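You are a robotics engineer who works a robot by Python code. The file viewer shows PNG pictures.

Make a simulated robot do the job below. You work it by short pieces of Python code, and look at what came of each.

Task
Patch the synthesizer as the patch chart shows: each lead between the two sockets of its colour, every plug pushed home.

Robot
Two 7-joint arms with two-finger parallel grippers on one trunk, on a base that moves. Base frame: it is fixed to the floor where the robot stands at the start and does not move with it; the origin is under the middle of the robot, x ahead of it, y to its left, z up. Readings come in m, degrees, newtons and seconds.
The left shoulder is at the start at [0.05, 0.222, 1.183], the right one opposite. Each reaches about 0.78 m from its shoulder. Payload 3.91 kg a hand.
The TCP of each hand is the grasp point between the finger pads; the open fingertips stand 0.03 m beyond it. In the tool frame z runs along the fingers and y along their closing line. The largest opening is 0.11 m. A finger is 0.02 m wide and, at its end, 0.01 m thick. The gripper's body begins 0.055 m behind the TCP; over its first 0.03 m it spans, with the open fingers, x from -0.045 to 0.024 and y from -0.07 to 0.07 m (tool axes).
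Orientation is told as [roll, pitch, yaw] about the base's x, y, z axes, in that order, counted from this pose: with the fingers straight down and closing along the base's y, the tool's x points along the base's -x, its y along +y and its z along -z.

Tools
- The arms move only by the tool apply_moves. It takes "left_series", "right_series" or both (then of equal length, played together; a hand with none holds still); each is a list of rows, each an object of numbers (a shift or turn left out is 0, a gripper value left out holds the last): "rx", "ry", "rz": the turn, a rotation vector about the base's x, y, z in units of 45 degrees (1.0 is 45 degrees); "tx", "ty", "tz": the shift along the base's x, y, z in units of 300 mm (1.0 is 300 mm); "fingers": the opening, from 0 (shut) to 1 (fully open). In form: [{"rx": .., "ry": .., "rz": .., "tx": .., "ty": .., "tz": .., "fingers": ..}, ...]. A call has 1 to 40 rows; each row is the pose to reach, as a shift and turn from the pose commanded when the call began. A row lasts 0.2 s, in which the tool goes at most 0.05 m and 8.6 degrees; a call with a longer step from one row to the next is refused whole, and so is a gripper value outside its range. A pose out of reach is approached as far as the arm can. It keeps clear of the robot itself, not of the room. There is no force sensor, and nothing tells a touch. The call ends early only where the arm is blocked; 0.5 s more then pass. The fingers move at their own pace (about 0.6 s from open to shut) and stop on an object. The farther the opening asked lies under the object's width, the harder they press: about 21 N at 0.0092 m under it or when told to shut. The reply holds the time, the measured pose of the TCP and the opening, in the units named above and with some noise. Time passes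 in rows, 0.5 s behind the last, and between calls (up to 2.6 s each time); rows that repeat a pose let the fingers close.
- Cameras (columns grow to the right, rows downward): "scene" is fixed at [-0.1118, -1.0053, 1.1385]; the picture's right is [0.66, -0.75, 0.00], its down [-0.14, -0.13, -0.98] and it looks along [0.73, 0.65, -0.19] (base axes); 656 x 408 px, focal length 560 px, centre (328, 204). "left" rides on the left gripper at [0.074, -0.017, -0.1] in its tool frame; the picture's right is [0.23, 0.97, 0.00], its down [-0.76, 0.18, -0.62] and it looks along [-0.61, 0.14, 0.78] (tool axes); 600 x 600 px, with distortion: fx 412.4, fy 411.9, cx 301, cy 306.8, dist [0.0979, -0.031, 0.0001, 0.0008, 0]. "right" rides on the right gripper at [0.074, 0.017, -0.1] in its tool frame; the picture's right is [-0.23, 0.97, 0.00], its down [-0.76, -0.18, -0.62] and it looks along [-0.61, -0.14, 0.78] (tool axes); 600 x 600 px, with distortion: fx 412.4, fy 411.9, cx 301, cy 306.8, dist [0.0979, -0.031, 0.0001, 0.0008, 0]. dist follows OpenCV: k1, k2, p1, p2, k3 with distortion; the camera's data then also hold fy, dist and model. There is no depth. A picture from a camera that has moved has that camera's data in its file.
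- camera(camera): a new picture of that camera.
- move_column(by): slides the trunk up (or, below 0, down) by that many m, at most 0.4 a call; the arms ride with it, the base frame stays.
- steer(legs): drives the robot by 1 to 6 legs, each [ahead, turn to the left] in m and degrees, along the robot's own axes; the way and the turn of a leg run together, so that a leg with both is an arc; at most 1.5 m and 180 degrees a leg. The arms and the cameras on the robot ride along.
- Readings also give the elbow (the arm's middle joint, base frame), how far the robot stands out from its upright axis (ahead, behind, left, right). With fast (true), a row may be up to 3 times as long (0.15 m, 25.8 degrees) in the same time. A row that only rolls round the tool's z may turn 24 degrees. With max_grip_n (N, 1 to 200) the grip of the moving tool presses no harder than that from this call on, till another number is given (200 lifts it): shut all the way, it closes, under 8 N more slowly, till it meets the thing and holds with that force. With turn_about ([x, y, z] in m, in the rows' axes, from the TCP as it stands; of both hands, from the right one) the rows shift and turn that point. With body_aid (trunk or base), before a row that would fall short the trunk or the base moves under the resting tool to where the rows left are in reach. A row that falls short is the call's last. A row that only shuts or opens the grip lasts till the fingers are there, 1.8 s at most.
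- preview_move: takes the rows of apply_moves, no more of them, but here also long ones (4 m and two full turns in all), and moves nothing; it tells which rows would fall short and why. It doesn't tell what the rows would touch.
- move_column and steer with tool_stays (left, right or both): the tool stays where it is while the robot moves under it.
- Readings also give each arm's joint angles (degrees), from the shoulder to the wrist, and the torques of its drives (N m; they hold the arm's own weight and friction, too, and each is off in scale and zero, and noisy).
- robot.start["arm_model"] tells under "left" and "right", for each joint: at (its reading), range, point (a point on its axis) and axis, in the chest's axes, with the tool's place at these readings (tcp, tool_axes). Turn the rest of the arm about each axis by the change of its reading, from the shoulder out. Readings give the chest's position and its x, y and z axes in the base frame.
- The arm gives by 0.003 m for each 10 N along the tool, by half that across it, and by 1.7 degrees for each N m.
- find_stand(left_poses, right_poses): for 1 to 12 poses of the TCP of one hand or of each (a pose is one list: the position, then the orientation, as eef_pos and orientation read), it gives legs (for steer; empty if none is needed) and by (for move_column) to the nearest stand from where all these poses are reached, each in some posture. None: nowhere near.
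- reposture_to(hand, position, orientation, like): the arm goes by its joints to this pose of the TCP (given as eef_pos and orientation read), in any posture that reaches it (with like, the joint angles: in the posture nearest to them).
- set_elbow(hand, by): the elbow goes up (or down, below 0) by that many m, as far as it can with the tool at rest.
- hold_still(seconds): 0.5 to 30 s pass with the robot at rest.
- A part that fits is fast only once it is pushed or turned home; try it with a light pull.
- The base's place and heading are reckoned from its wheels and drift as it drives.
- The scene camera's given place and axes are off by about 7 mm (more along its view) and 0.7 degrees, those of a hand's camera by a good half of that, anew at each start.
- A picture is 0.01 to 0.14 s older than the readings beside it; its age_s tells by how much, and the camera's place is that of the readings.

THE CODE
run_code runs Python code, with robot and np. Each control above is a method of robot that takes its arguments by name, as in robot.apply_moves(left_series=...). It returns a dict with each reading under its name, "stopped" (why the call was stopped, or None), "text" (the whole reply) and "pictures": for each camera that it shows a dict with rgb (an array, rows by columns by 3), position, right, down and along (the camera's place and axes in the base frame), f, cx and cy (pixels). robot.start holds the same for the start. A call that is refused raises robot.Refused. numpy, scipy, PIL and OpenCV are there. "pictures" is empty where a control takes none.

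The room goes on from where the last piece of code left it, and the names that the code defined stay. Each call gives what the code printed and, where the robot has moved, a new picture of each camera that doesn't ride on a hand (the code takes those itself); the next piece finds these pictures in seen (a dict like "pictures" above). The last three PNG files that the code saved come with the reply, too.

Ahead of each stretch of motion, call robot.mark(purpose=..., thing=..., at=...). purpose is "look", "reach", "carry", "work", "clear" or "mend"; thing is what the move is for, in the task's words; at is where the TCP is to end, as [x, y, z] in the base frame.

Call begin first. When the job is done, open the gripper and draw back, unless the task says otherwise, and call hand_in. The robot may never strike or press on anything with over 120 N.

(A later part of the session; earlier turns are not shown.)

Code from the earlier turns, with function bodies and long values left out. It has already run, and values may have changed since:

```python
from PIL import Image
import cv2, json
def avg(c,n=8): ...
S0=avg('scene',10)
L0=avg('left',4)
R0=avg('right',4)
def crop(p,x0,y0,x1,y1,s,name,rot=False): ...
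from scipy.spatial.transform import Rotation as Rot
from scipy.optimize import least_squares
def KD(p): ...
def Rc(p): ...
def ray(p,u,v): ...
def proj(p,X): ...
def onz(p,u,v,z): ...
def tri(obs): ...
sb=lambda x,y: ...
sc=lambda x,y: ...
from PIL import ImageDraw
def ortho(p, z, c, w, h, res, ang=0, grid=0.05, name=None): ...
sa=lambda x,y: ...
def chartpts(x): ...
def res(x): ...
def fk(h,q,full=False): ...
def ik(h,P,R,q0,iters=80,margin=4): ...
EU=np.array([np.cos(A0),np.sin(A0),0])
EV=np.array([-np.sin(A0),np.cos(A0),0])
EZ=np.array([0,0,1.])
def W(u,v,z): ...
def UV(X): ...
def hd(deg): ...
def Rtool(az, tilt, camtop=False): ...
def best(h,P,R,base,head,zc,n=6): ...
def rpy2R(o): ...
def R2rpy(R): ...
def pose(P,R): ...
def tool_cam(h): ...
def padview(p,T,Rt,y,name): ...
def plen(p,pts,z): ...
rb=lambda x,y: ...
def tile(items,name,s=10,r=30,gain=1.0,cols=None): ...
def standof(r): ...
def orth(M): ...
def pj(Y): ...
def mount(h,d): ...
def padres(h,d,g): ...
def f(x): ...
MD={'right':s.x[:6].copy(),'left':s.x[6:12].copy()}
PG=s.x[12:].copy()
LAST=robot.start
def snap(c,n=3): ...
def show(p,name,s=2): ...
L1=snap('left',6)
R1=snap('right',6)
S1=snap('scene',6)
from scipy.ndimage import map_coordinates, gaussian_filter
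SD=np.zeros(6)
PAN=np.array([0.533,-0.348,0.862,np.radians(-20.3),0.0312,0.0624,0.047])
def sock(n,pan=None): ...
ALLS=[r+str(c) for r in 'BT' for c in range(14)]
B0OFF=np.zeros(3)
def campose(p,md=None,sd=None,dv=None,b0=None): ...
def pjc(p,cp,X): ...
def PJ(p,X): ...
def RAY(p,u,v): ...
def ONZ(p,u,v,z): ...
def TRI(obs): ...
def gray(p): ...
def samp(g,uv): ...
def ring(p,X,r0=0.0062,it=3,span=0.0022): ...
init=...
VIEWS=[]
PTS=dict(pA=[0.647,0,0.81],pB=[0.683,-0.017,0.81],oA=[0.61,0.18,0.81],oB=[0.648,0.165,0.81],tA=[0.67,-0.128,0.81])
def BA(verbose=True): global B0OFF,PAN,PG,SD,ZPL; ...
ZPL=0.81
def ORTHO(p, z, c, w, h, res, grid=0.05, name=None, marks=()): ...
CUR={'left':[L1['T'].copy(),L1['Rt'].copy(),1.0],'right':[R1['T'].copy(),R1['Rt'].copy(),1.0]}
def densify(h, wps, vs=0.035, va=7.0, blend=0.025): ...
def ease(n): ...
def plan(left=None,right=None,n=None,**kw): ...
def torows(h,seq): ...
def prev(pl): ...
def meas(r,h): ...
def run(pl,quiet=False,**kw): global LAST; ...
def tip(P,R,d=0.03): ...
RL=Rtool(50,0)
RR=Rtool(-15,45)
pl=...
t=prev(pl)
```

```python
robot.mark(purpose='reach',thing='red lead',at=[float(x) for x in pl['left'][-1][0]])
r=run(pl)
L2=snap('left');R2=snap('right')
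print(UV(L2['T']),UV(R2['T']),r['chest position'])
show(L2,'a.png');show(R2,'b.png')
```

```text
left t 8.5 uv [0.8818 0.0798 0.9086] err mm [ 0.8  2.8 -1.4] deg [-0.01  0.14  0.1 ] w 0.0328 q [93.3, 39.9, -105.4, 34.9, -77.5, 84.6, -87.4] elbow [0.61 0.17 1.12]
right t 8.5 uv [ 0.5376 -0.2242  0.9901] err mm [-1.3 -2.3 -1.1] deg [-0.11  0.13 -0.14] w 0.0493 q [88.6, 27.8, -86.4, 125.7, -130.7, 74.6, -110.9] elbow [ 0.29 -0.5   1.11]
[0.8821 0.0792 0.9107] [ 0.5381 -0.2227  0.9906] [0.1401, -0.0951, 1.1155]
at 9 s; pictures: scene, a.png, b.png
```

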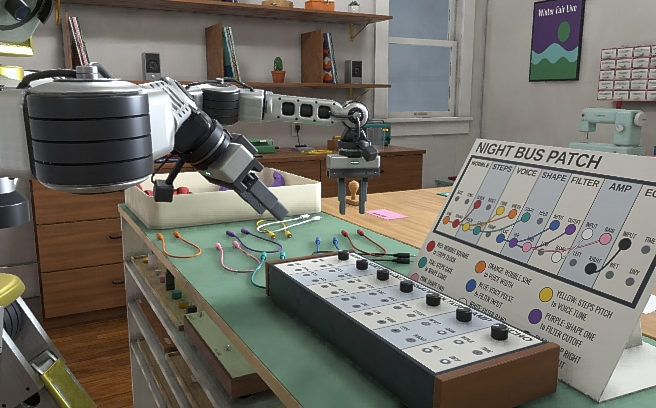

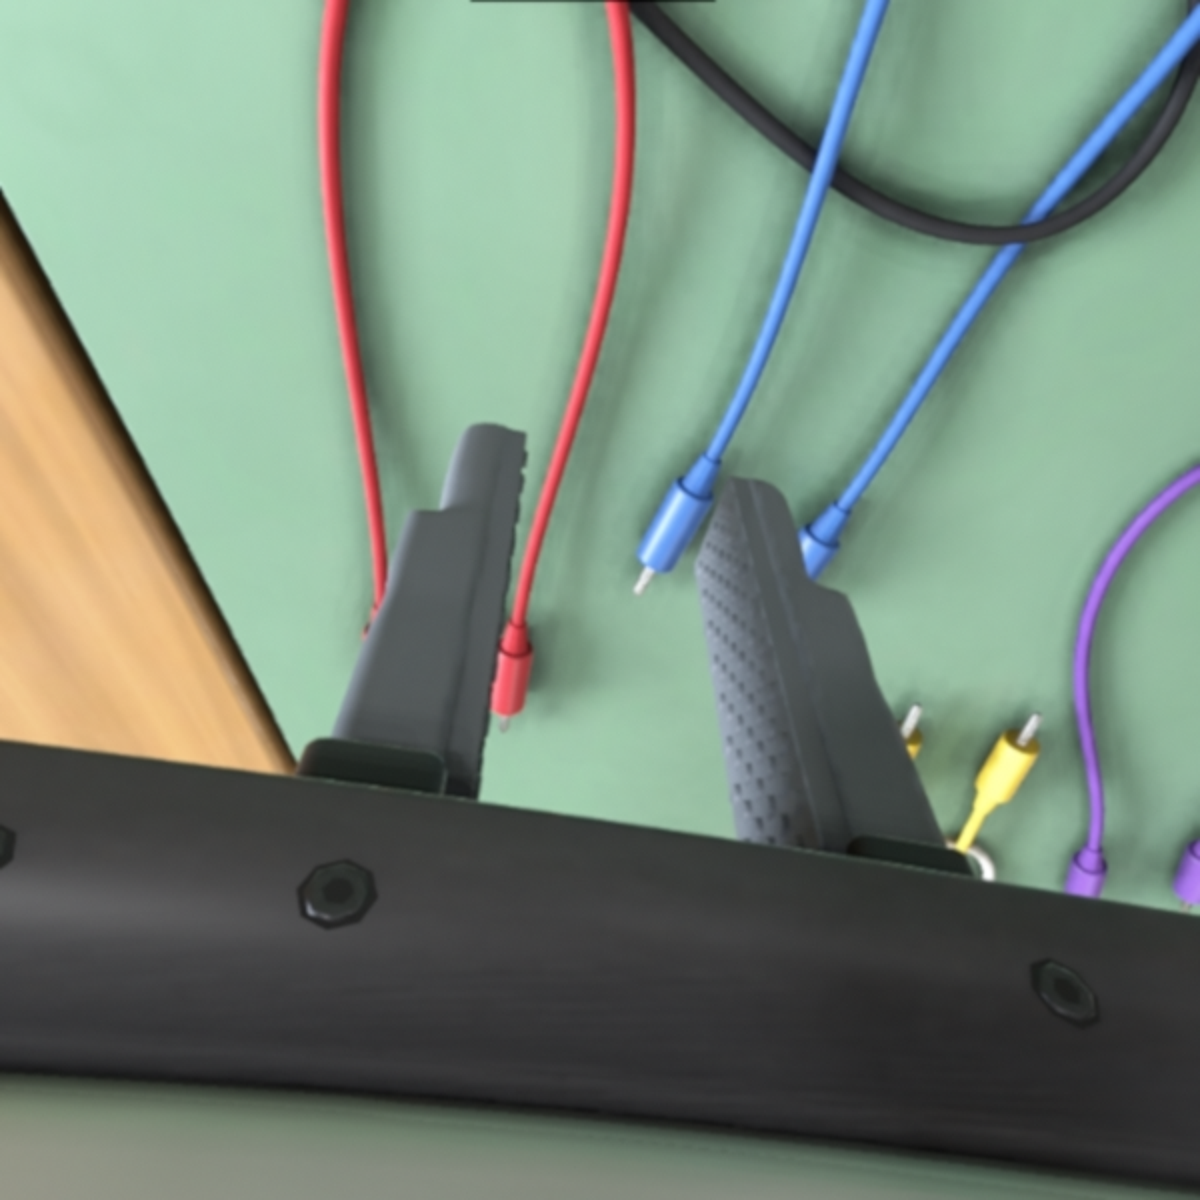

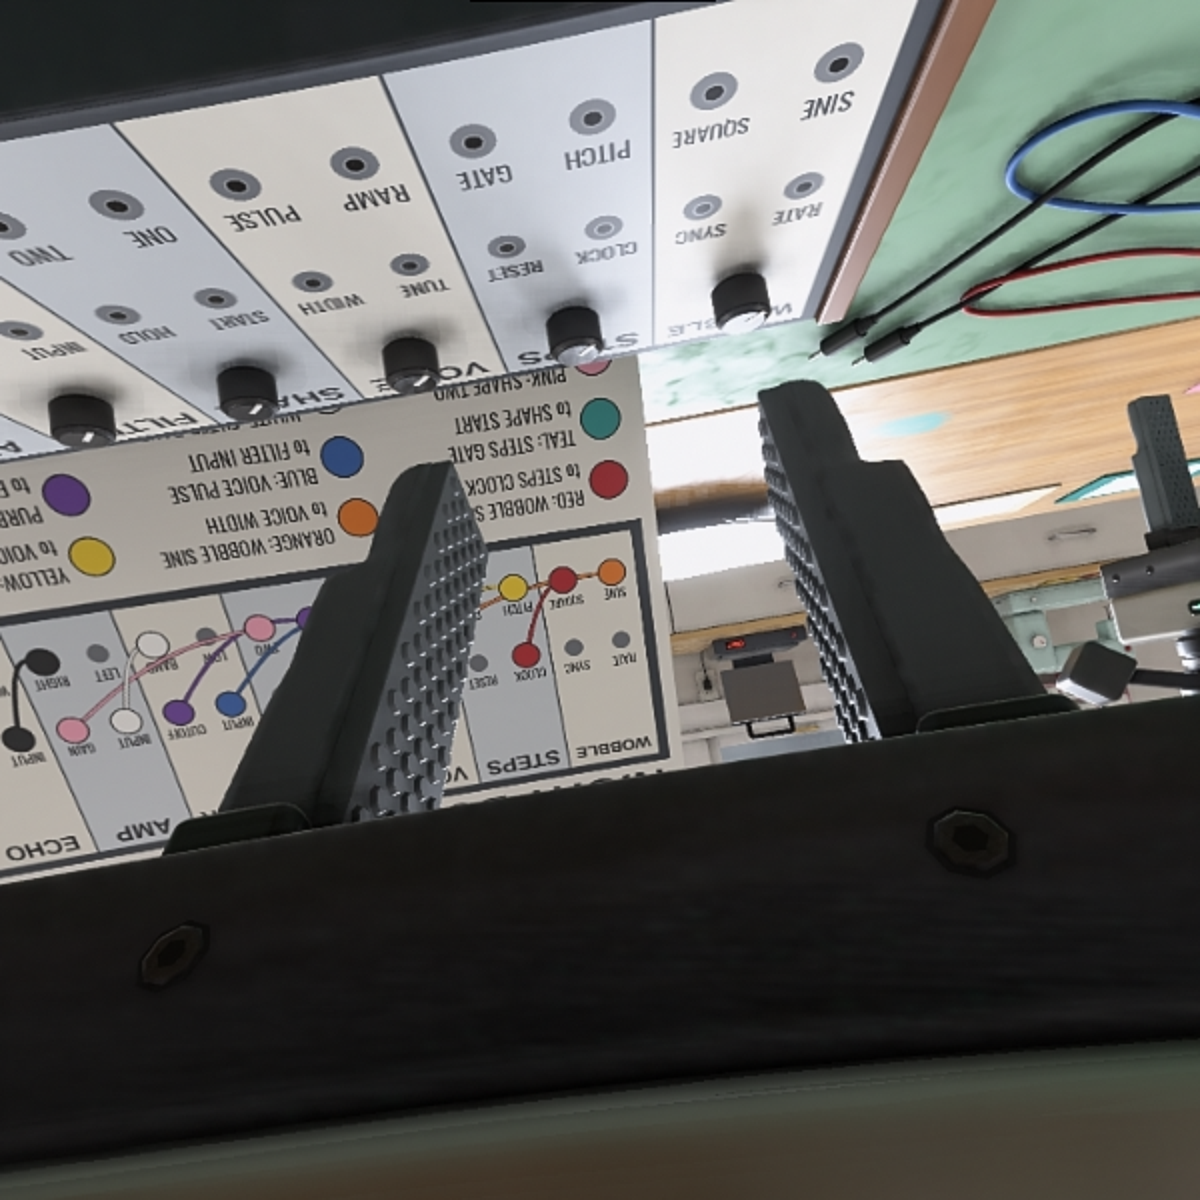

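```python
USED=set()
def autosock(p,names=None,tol=4,minin=0.8,verbose=False):
    obs={}
    for n in (names or ALLS):
        if n in USED: continue
        cp=campose(p); X=sock(n); Y=(X-cp[0])@cp[1]
        if Y[2]<0.03 or np.hypot(Y[0],Y[1])>1.1*Y[2]: continue
        q=PJ(p,X)[0]
        if not(10<q[0]<590 and 8<q[1]<440): continue
        o=ring(p,X,r0=0.0058,it=4)
        if o is None: continue
        if verbose: print(n,o[0]-q,round(o[1]*1000,2),round(o[2],2))
        if o[2]>=minin and abs(o[1]-0.00577)<0.0003 and np.linalg.norm(o[0]-q)<tol: obs[n]=o[0]
    p['obs']=obs; return obs
autosock(R2,tol=8,verbose=True); VIEWS.append(R2)
tile([(L2,335,265),(L2,255,342),(L2,503,385),(L2,545,440),(L0,160,342),(L0,235,328),(S1,335,241),(S1,345,234),(S1,280,236),(R2,425,172),(L1,455,355),(S1,400,258)],'a.png',s=8,r=28,cols=4)
```

```text
B0 [-1.7238  0.0196] 6.56 0.15
B1 [-3.4162  1.8362] 6.8 0.17
B2 [0.9386 0.0567] 5.93 0.15
B3 [0.3007 0.2291] 6.32 0.17
B4 [2.968  0.2312] 6.47 0.17
B5 [ 1.1931 -0.5628] 6.45 0.15
B6 [ 3.3193 -0.4301] 6.26 0.17
T0 [ 0.8721 -0.0148] 6.68 0.21
T1 [ 2.7996 -0.4987] 6.66 0.19
T2 [-0.7849 -0.6974] 6.07 0.17
T3 [ 1.7238 -0.4822] 6.5 0.12
T4 [-0.4215  0.9718] 6.09 0.21
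T5 [ 0.5618 -0.4268] 6.45 0.1
T6 [-0.8809 -0.0284] 6.63 0.17
T7 [ 2.1222 -1.4437] 6.14 0.23
T8 [ 0.8949 -1.0784] 5.81 0.19
at 9 s; pictures: a.png
```

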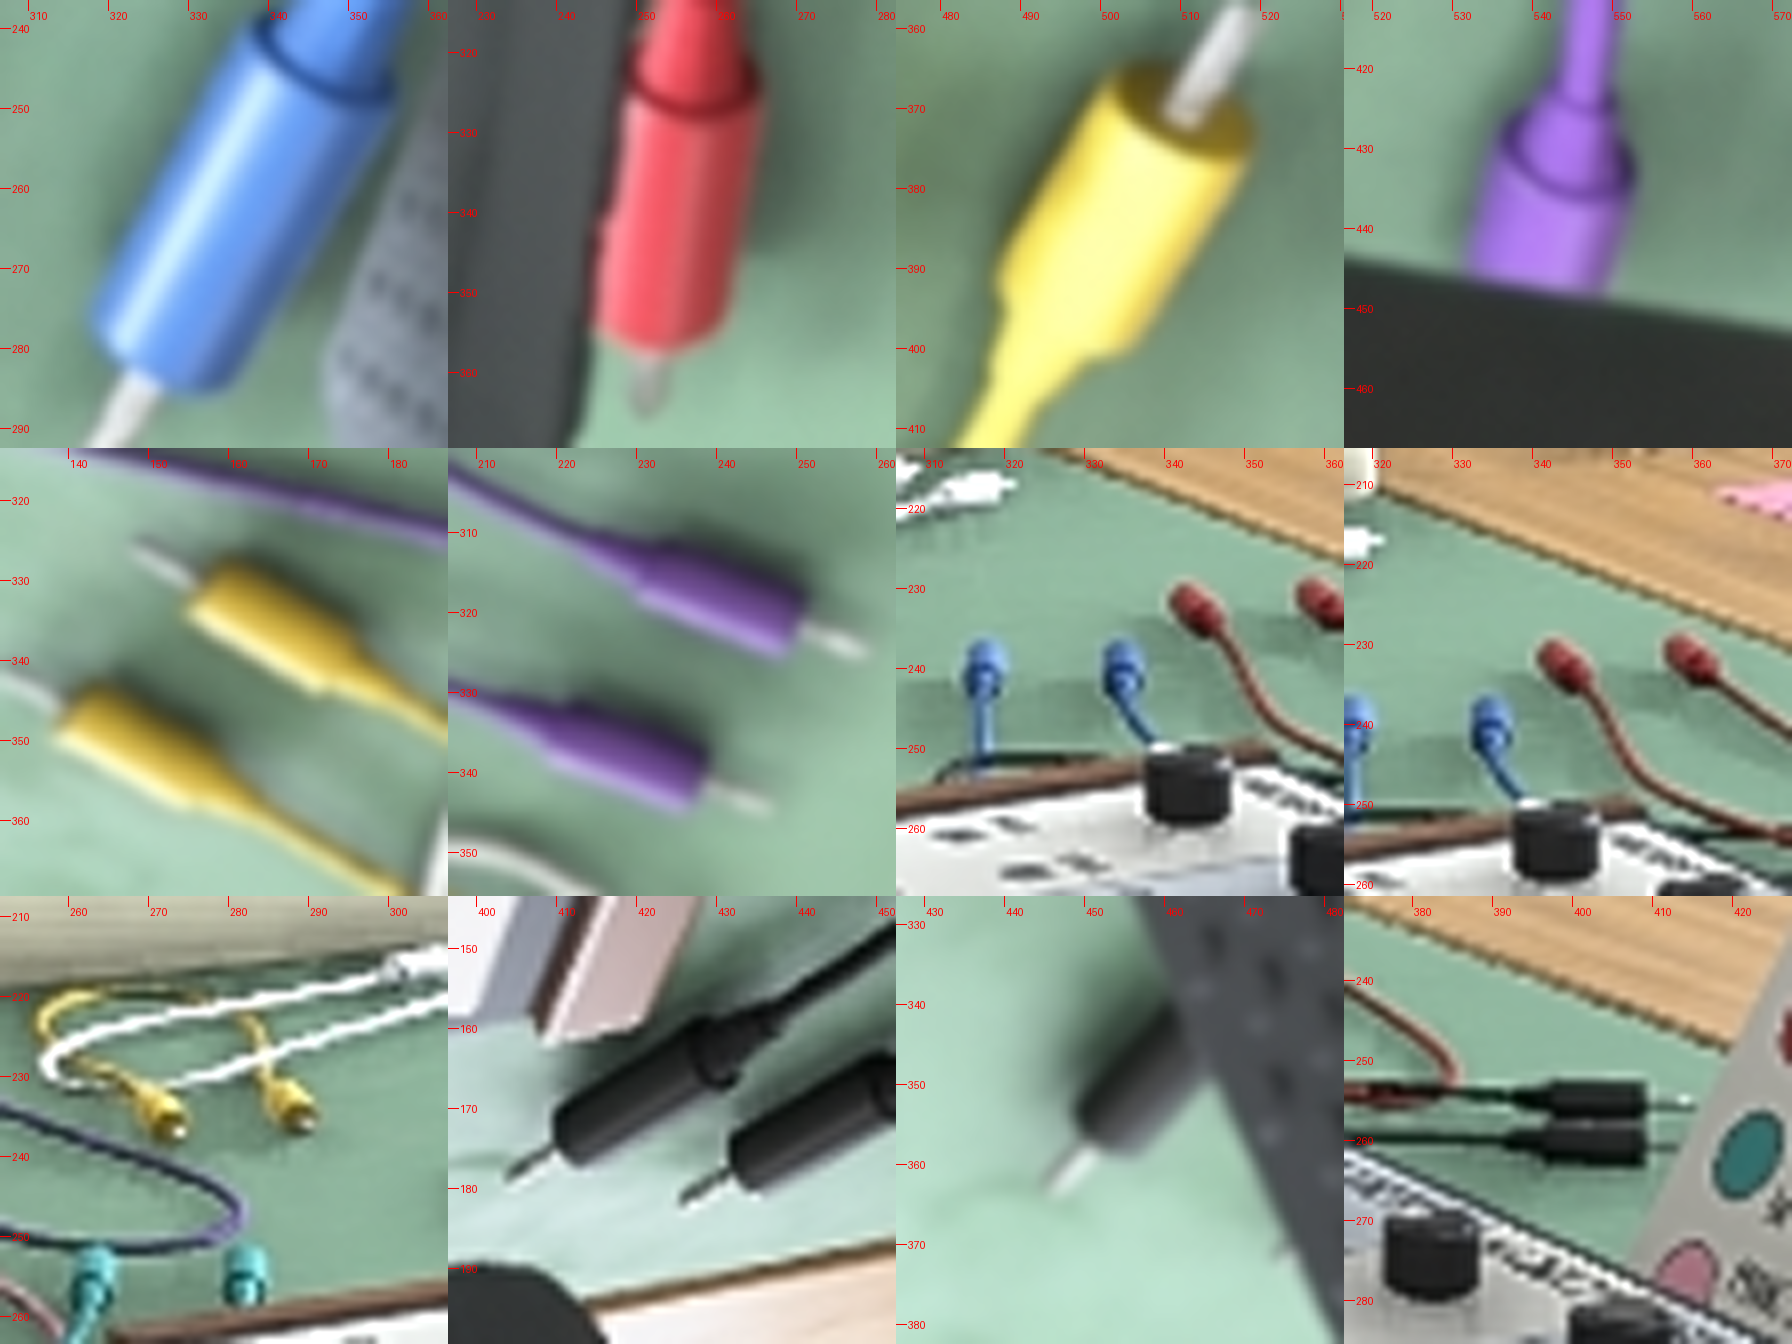

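```python
man=dict(B0=(839,64),B1=(713,92),B2=(592,118),B3=(473,142),B4=(354,164),B5=(236,186),B6=(117,206),T0=(803,186),T1=(702,207),T2=(603,228),T3=(505,247),T4=(409,265),T5=(312,283),T6=(215,299),T7=(117,315),T8=(19,331))
R2['obs']={}
for k,q in man.items():
    q=np.array(q)/2-.5; o=ring(R2,ONZ(R2,*q,PAN[2]),r0=0.0058)
    print(k,q-PJ(R2,sock(k))[0],o[0]-q,round(o[1]*1000,2),round(o[2],2))
    if o[2]>0.8: R2['obs'][k]=o[0]
L2['obs']=dict(bB=np.array([336.2,262.3]),rA=np.array([254.8,338.6]),yA=np.array([503.0,383.3]),yAf=np.array([510.0,370.8]))
S0['obs'].update(bB=np.array([334.7,239.9]),rA=np.array([343.9,232.4]),yA=np.array([271.5,234.3]),kB=np.array([403.0,260.6]),kA=np.array([403.0,255.2]),uA=np.array([229.7,232.8]),uB=np.array([244.7,230.6]),yB=np.array([287.8,233.3]))
L0['obs'].update(yA=np.array([165.6,336.0]),yAf=np.array([156.8,330.8]),yB=np.array([149.0,350.8]),uA=np.array([240.7,318.3]),uB=np.array([229.0,338.0]))
R2['obs'].update(kB=np.array([420.6,168.0]),kA=np.array([442.3,171.7]))
for k in ['bB','rA','yA','yAf','yB','uA','uB','kA','kB']:
    p=[p for p in VIEWS+[L2] if k in p['obs']][0]; PTS[k]=ONZ(p,*p['obs'][k],0.813)
VIEWS.append(L2)
BA()
```

```text
B0 [-1.2786 -8.1262] [-0.0395 -0.2425] 5.68 1.0
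B1 [-2.2361 -8.0611] [ 0.3467 -0.1636] 5.7 1.0
B2 [-2.592  -7.9452] [ 0.2524 -0.1965] 5.71 1.0
B3 [-2.6718 -7.9538] [ 0.0965 -0.0834] 5.7 1.0
B4 [-3.5366 -8.0824] [0.5151 0.0603] 5.71 1.0
B5 [-3.5875 -7.6215] [-0.0694 -0.3443] 5.72 1.0
B6 [-4.0992 -7.6658] [-0.0346 -0.2399] 5.7 1.0
T0 [-1.6284 -6.3257] [0.3716 0.0989] 5.67 1.0
T1 [-1.813  -6.5264] [0.2569 0.3891] 5.7 1.0
T2 [-2.3015 -6.0625] [0.4031 0.026 ] 5.72 1.0
T3 [-2.7377 -6.0836] [0.7909 0.0478] 5.67 1.0
T4 [-2.7831 -6.0625] [0.4693 0.0197] 5.69 1.0
T5 [-3.1227 -5.6844] [ 0.3804 -0.3958] 5.65 1.0
T6 [-3.5052 -5.9608] [ 0.3854 -0.1115] 5.65 1.0
T7 [-3.7592 -6.0841] [0.55   0.0537] 5.65 1.0
T8 [-3.8275 -6.0726] [0.1703 0.0273] 5.72 0.77
[('left', 14, 0.06, 0.15), ('right', 5, 0.08, 0.13), ('right', 12, 0.1, 0.22), ('scene', 41, 0.14, 0.57), ('left', 9, 0.09, 0.22), ('right', 17, 0.08, 0.23), ('left', 4, 0.06, 0.13)]
R [-6.32 -2.8   5.75 -2.16  3.29  6.09] +- [0.53 0.28 0.83 1.15 1.44 1.18]
L [-0.62 -3.14  5.61 -5.05 -7.78 -2.02] +- [0.61 0.37 0.88 1.75 2.42 1.48]
S [ -4.27  15.41   0.6   -0.81  -3.12 -16.22] +- [1.97 1.88 1.39 1.02 1.66 1.55]
PAN [ 529.24 -353.41  861.22 -364.61   30.44   60.74   45.91] +- [0.64 0.48 0.86 1.37 0.09 0.16 0.13]
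b0 [-1.01  0.74 -8.69] +- [1.08 1.43 1.75]
pad [ 9.88 56.01 29.88  0.  ] +- [0.1  0.38 0.48 0.44]
zplug [808.24] +- [0.93]
at 9 s; pictures: none, as the robot has not moved
```

```python
ZT=0.802
def trace(p,pts,z=None):
    z=ZT+0.0025 if z is None else z
    X=np.array([ONZ(p,*q,z) for q in pts]); s=np.r_[0,np.cumsum(np.linalg.norm(np.diff(X,axis=0),axis=1))]; return X,s
def cabpt(X,s,at):
    f=lambda a:np.array([np.interp(a,s,X[:,k]) for k in range(3)])
    d=f(at-0.012)-f(at+0.012); return f(at),np.degrees(np.arctan2(d[1],d[0]))
h2=lambda pts:[(x/2-.5,y/2-.5) for x,y in pts]
X,s=trace(L2,h2([(519,622),(528,575),(548,505),(570,430),(595,345),(613,260),(624,180),(626,100),(619,10)]))
print(np.c_[np.array([UV(x) for x in X]),s]); G,az=cabpt(X,s,0.09); print(UV(G),az)
a=ONZ(L2,338.0,242,0.808);b=ONZ(L2,355.5,250,0.808);print('dia',np.linalg.norm(a-b))
pts=[ONZ(L2,*q,0.808) for q in [(355.5,228.5),(346.5,245),(326.3,280.5),(318.5,296)]]; print('relief,barrel,pin',np.linalg.norm(np.diff(pts,axis=0),axis=1))
a=ONZ(L2,306.5,70,0.804);b=ONZ(L2,317.5,70,0.804);print('cable',np.linalg.norm(a-b))
S2=snap('scene')
for h,p in (('left',L2),('right',R2)):
    w=LAST[h+'_width']/2; print(h,PJ(S2,[p['T']+p['Rt']@[sx*0.01,sy*w,0.03] for sy in (-1,1) for sx in (-1,1)]))
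tile([(S2,352,205),(S2,277,210)],'a.png',s=14,r=25)
```

```text
[[0.92   0.1651 0.8045 0.    ]
 [0.9141 0.1473 0.8045 0.0188]
 [0.9043 0.1238 0.8045 0.0442]
 [0.8949 0.1018 0.8045 0.0681]
 [0.8856 0.0802 0.8045 0.0917]
 [0.8792 0.0613 0.8045 0.1116]
 [0.8751 0.0456 0.8045 0.1278]
 [0.8734 0.0315 0.8045 0.142 ]
 [0.8734 0.0173 0.8045 0.1563]]
[0.8863 0.0817 0.8045] 48.67082864093002
dia 0.011189206000849527
relief,barrel,pin [0.0108 0.0258 0.0122]
cable 0.004628670659921715
left [[357.955  212.113 ]
 [359.8912 213.8938]
 [343.7783 212.521 ]
 [345.5027 214.3157]]
right [[286.274  210.0356]
 [277.892  220.7057]
 [269.9751 204.7234]
 [261.8878 214.8583]]
at 9 s; pictures: a.png
```

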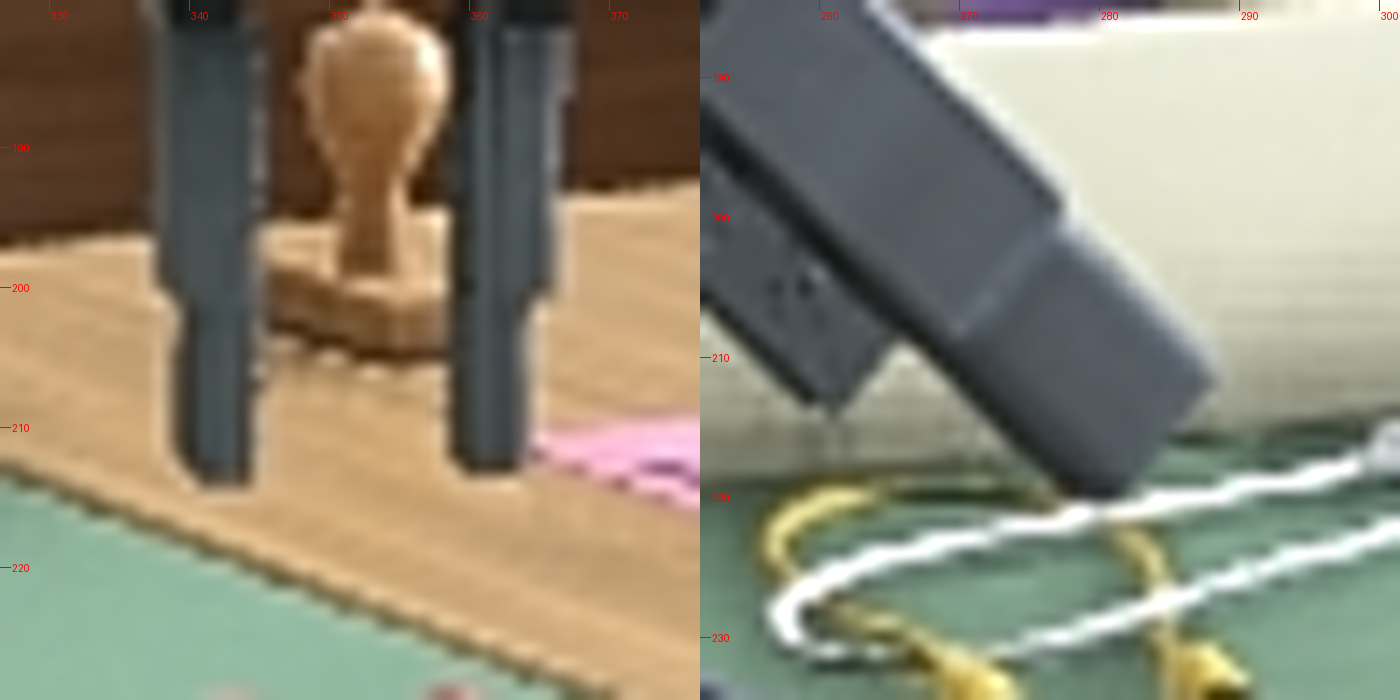

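```python
def sync(h,p,w=0.7):
    dv=p.get('dv',np.zeros(6)); CUR[h][0]=(1-w)*CUR[h][0]+w*(p['T']+dv[:3]); CUR[h][1]=orth((1-w)*CUR[h][1]+w*p['Rt'])
sync('left',L2,0.9); sync('right',R2,0.9)
def tq(r,h): return np.array(r[h+'_joint torques'])
def force(h,r,r0):
    q=r[h+'_joint angles']; p,R,pts,axs=fk(h,q,True); J=np.cross(axs,p+0.025*R[:,2]-pts)
    F=-np.linalg.lstsq(J,tq(r,h)-tq(r0,h),rcond=None)[0]; return UV(np.array(r['chest axes']).T@F if False else Rot.from_euler('z',-48.4,degrees=True).apply(F))
RL=Rtool(az,0); rb4=LAST
g=np.array([G[0],G[1],ZT+0.0005])
pl=plan(left=[(tip(g+[0,0,0.02],RL),RL,0.22),(tip(g,RL),RL,0.2,0.012)])
robot.mark(purpose='reach',thing='red lead',at=[float(x) for x in pl['left'][-1][0]])
r=run(pl); print(force('left',r,rb4),tq(r,'left'),tq(rb4,'left'))
L3=snap('left'); S3=snap('scene'); print(UV(L3['T']))
crop(L3,200,130,420,350,5,'a.png'); crop(S3,320,215,400,275,12,'b.png')
```

```text
left t 9.9 uv [0.8864 0.0801 0.8305] err mm [ 0.1 -1.7 -2. ] deg [-0.14 -0.01 -0.07] w 0.0232 q [82.5, 33.1, -103.4, 20.9, -75.8, 78.0, -96.1] elbow [0.61 0.14 1.08]
[-0.1857 -2.4932 -1.7096] [14.65  0.07  1.89 -1.09  0.06  0.    0.07] [13.84 -1.69  3.14 -0.78  0.12  0.16 -0.03]
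[0.8863 0.0799 0.8296]
at 10 s; pictures: scene, a.png, b.png
```

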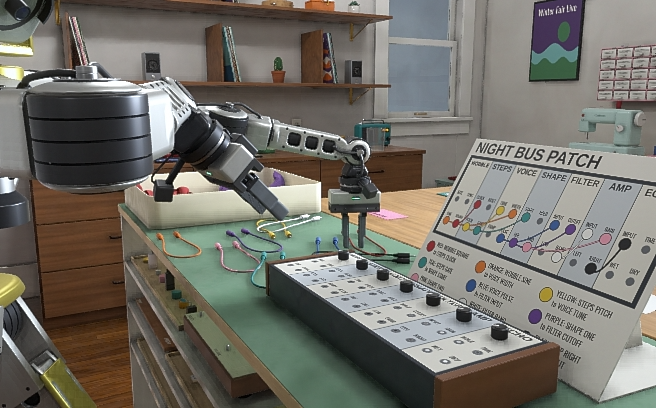

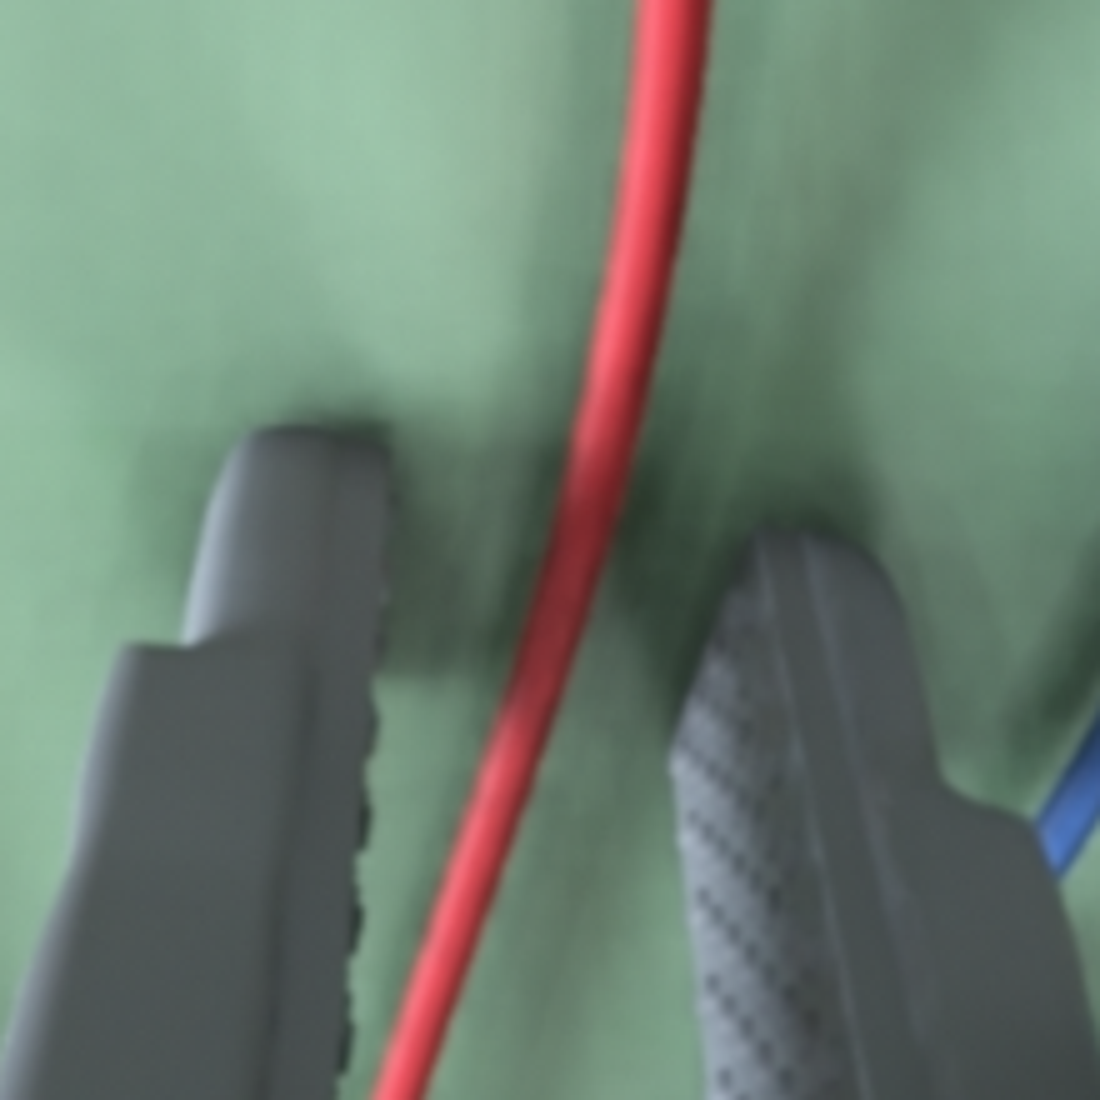

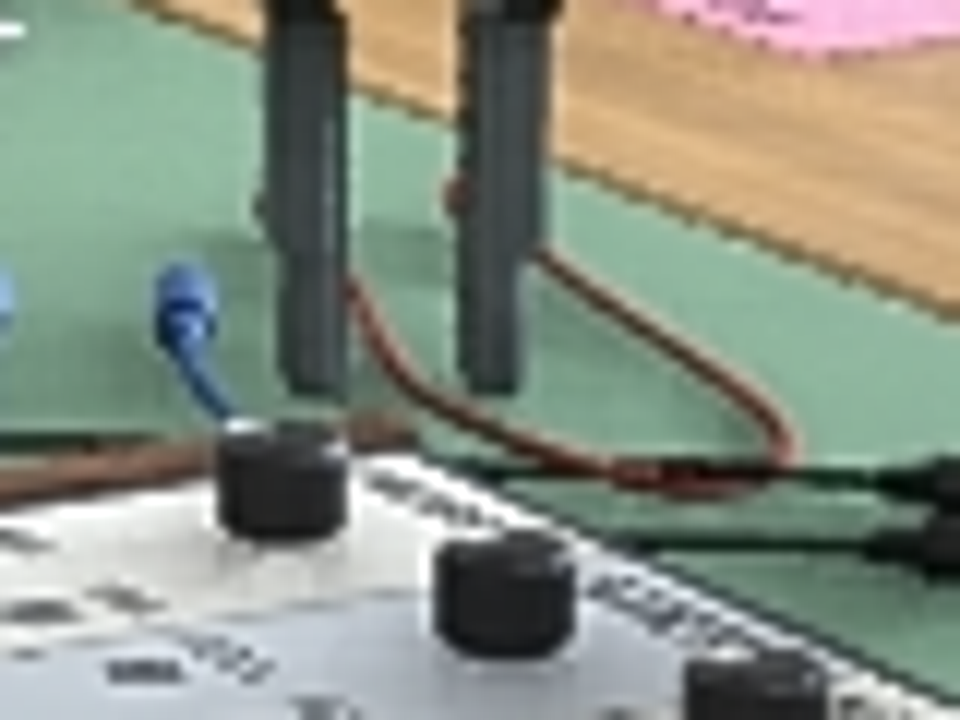

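```python
def grip(h,f,dP=(0,0,0),rows=1,**kw):
    return run({h:[(CUR[h][0]+np.array(dP),CUR[h][1],f)]*rows},**kw)
rb4=LAST
r=grip('left',0.0,(0,0,-0.0007),2); print(force('left',r,rb4))
L4=snap('left'); crop(L4,200,130,420,350,5,'a.png'); print(UV(L4['T']))
```

```text
left t 10.7 uv [0.8864 0.0801 0.8306] err mm [ 0.1 -1.7 -1.2] deg [-0.14 -0.01 -0.07] w 0.0032 q [82.5, 33.1, -103.4, 20.9, -75.8, 77.9, -96.1] elbow [0.61 0.14 1.08]
[0.2937 0.3153 0.4558]
[0.8863 0.0798 0.8297]
at 11 s; pictures: scene, a.png
```

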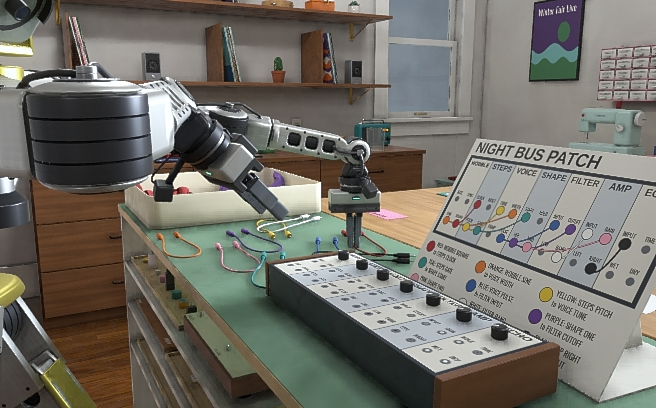

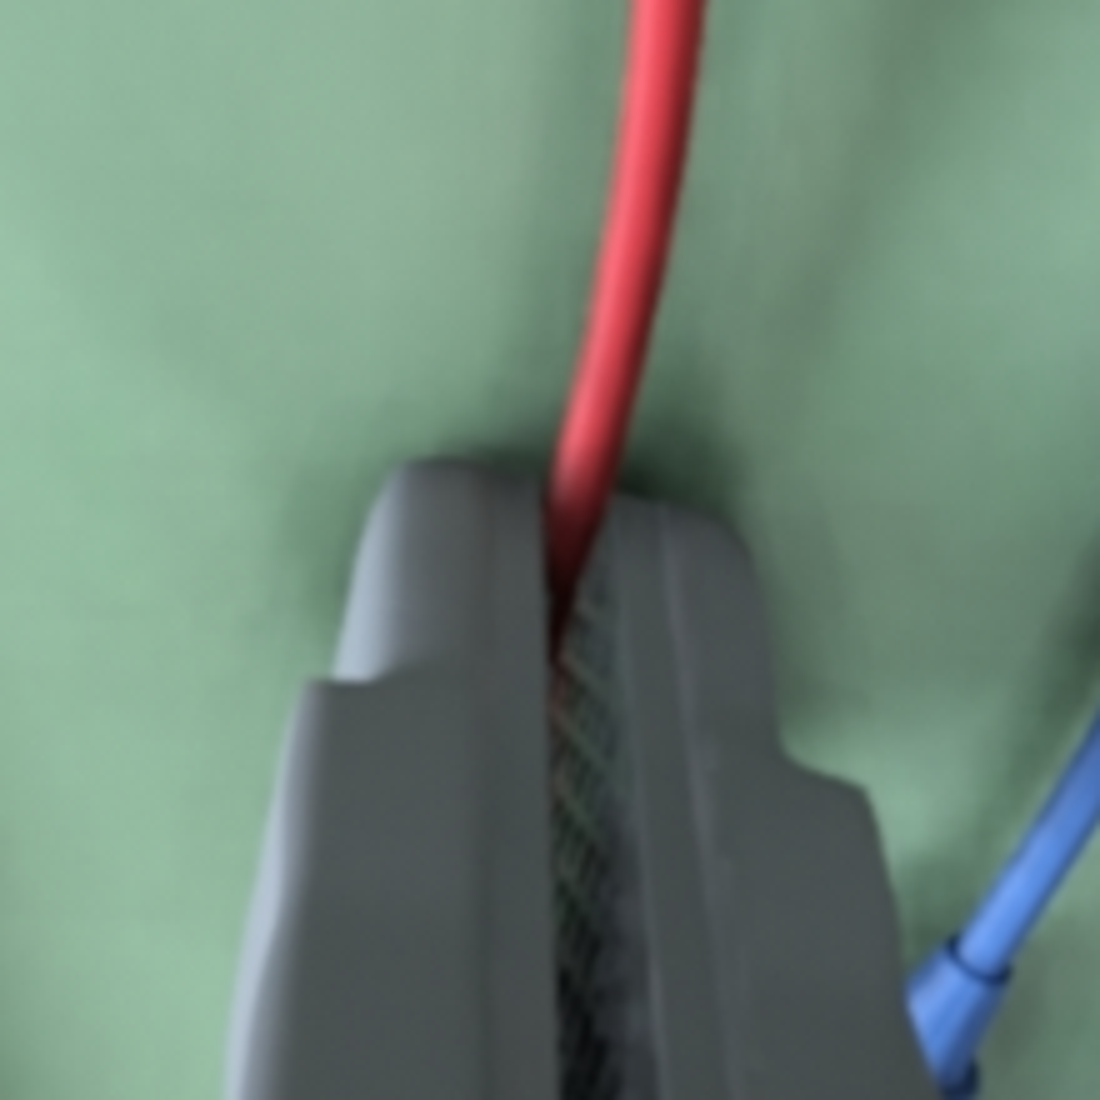

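```python
def Rhold(azA,t): return Rtool(azA,-t)   # fingers lean towards the long (B) side
Ra=Rhold(58,10);Rb=Rhold(68,25);Rh=Rhold(78,40)
pl=plan(left=[(tip(W(0.875,0.075,0.90),RL),RL,0,0.025),(tip(W(0.80,0.04,1.07),Ra),Ra,0,0.03),(tip(W(0.72,-0.02,1.21),Rb),Rb,0,0.03),(tip(W(0.66,-0.12,1.27),Rh),Rh,0,0.022)])
print(len(pl['left']),prev(pl))
```

```text
24 every row is in reach
at 11 s; pictures: scene
```

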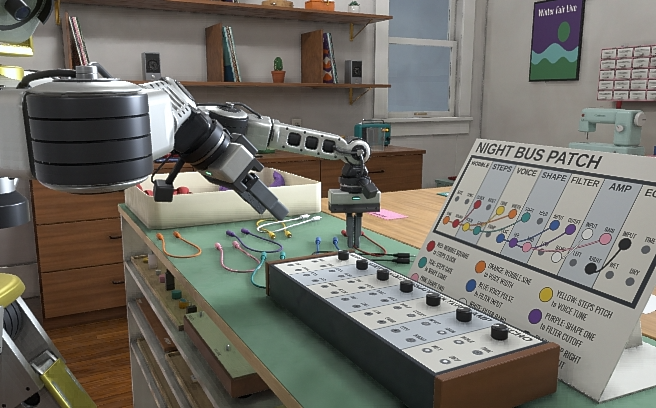

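```python
robot.mark(purpose='carry',thing='red lead',at=[float(x) for x in pl['left'][-1][0]])
r=run(pl)
L5=snap('left',1);R5=snap('right',1);S5=snap('scene',1)
show(L5,'a.png',1.5);show(R5,'b.png',1.5);show(S5,'c.png',2.5)
```

```text
left t 16.1 uv [ 0.6554 -0.1021  1.2899] err mm [-1.9 -1.2 -3.1] deg [-0.11 -0.05 -0.04] w 0.0032 q [133.6, 46.6, -90.0, 81.0, -55.2, 85.1, -8.4] elbow [0.55 0.24 1.27]
at 17 s; pictures: scene, a.png, b.png, c.png
```

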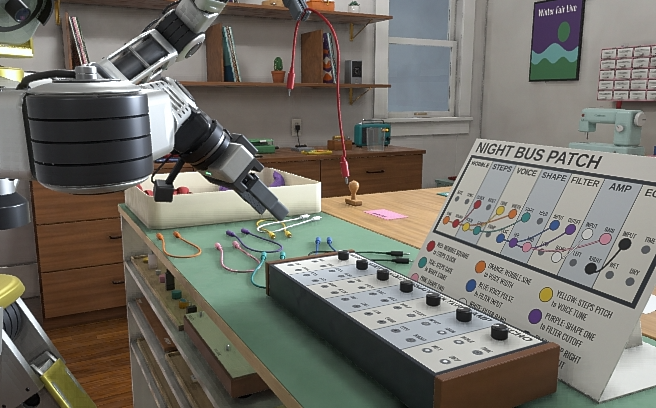

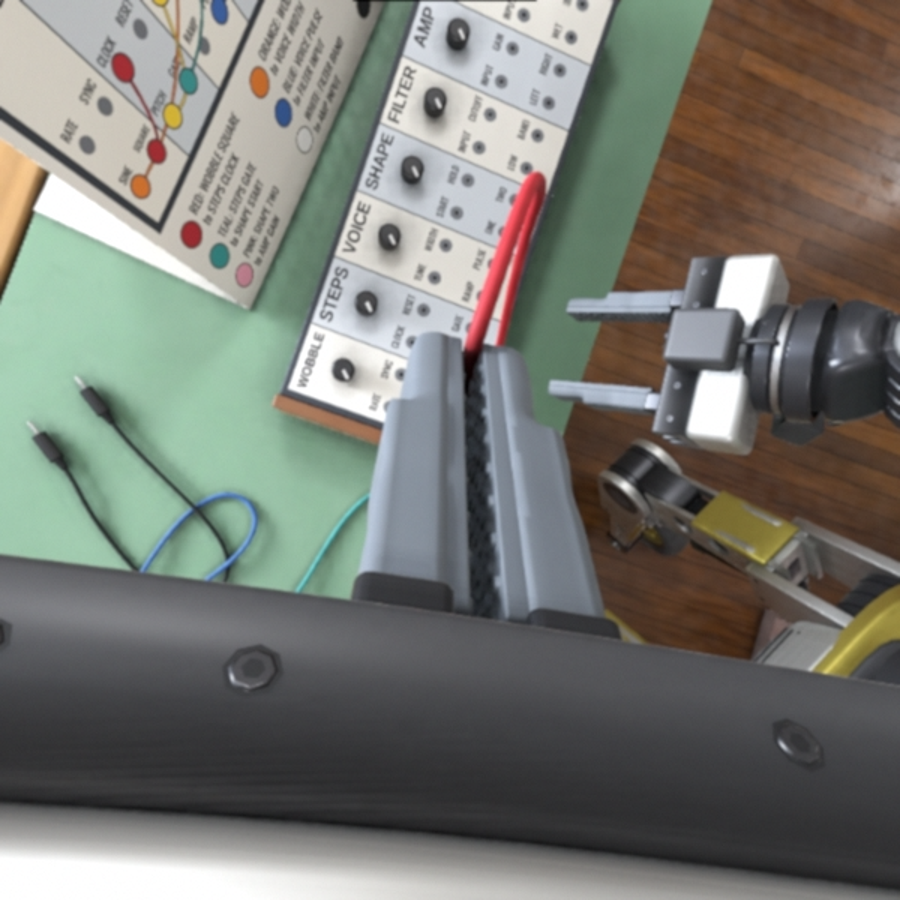

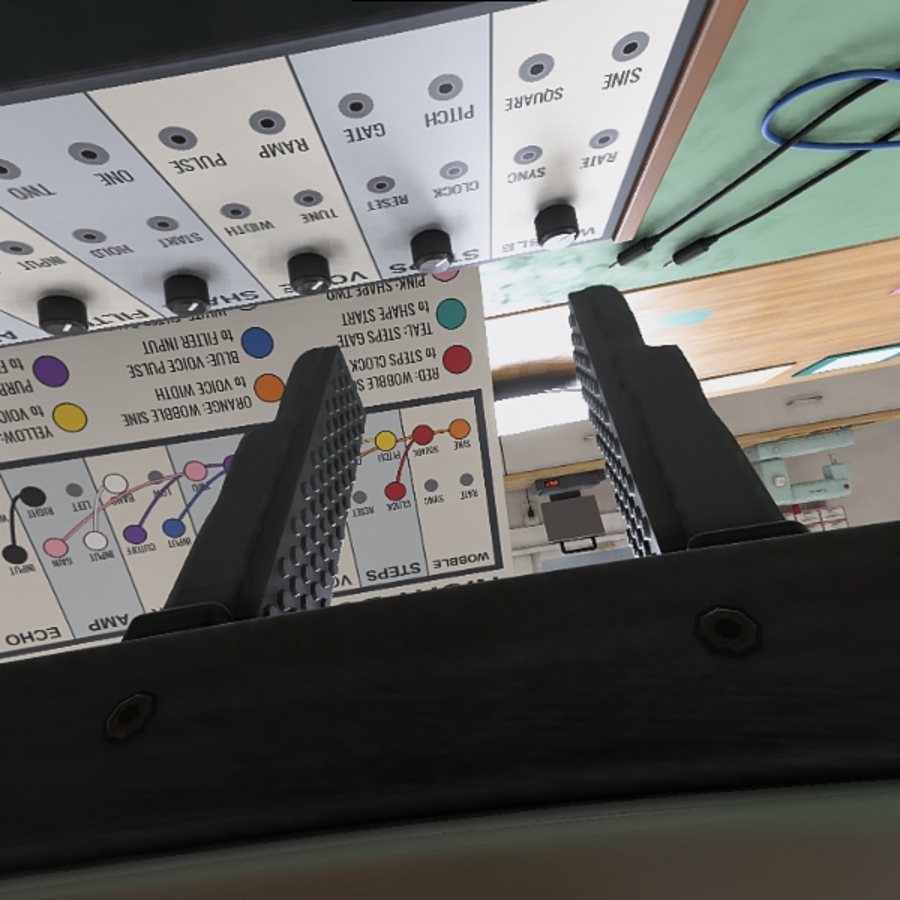

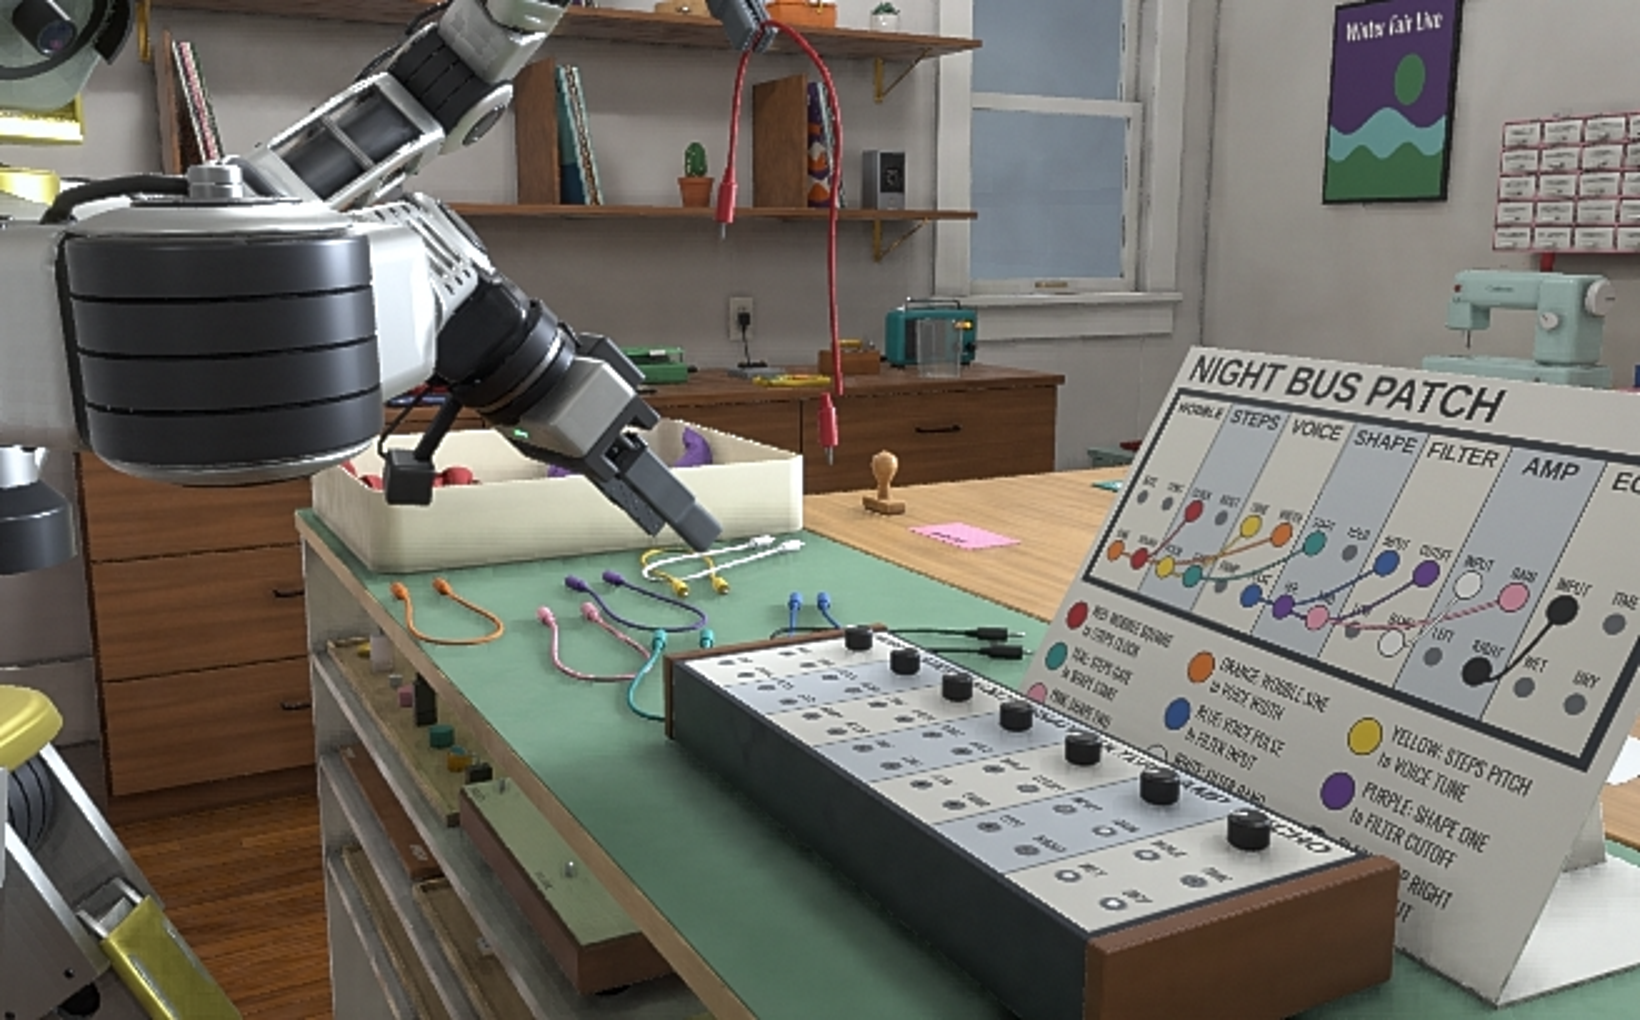

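```python
S6=snap('scene',2);L6=snap('left',2)
tile([(S5,331,168),(S6,331,168),(S5,291,80),(S6,291,80)],'a.png',s=8,r=25)
autosock(L6,tol=5,verbose=False); print(len(L6['obs']))
def onplane(p,u,v,X0,n): o,d=RAY(p,u,v); return o+d*((X0-o)@n)/(d@n)
tipL=L6['T']+0.028*L6['Rt'][:,2]
for q in [(331.3,170),(290.5,81),(333,60),(315,9)]: print(UV(onplane(S6,*q,tipL,L6['Rt'][:,1])))
print(UV(tipL))
print(TRI([(S6,333.5,70),(L6,503/1.5,335/1.5)]))
```

```text
5
[ 0.6687 -0.2008  1.0238]
[ 0.6527 -0.0873  1.1643]
[ 0.6688 -0.2044  1.1934]
[ 0.6623 -0.1583  1.2732]
[ 0.657  -0.1193  1.2691]
(array([ 0.5613, -0.3854,  1.1797]), array([0.0261, 0.0261]))
at 20 s; pictures: a.png
```

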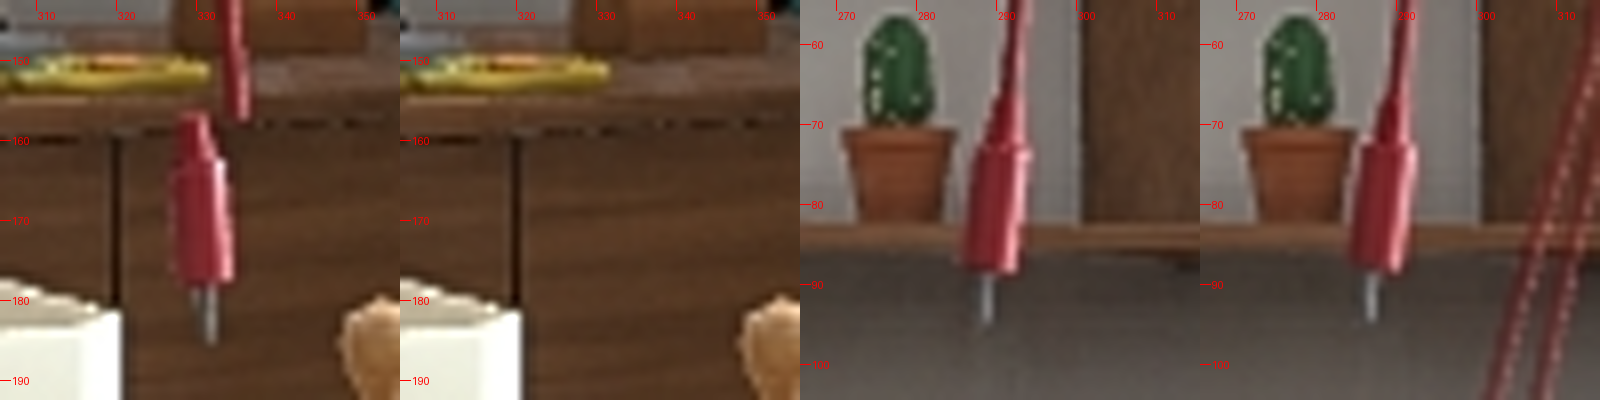

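```python
ims=[]
for i in range(12):
    r=robot.camera(camera='scene'); p=r['pictures']['scene']; ims.append(p['rgb'][0:210,250:400]); print(r['text'],p['age_s'],end='; ')
Image.fromarray(np.vstack([np.hstack(ims[:6]),np.hstack(ims[6:])])).resize((1800,840),Image.BICUBIC).save('a.png')
```

```text
taken 0.049; taken 0.046; taken 0.022; taken 0.022; taken 0.022; taken 0.031; taken 0.031; taken 0.041; taken 0.027; taken 0.047; taken 0.024; taken 0.043;
at 24 s; pictures: a.png
```

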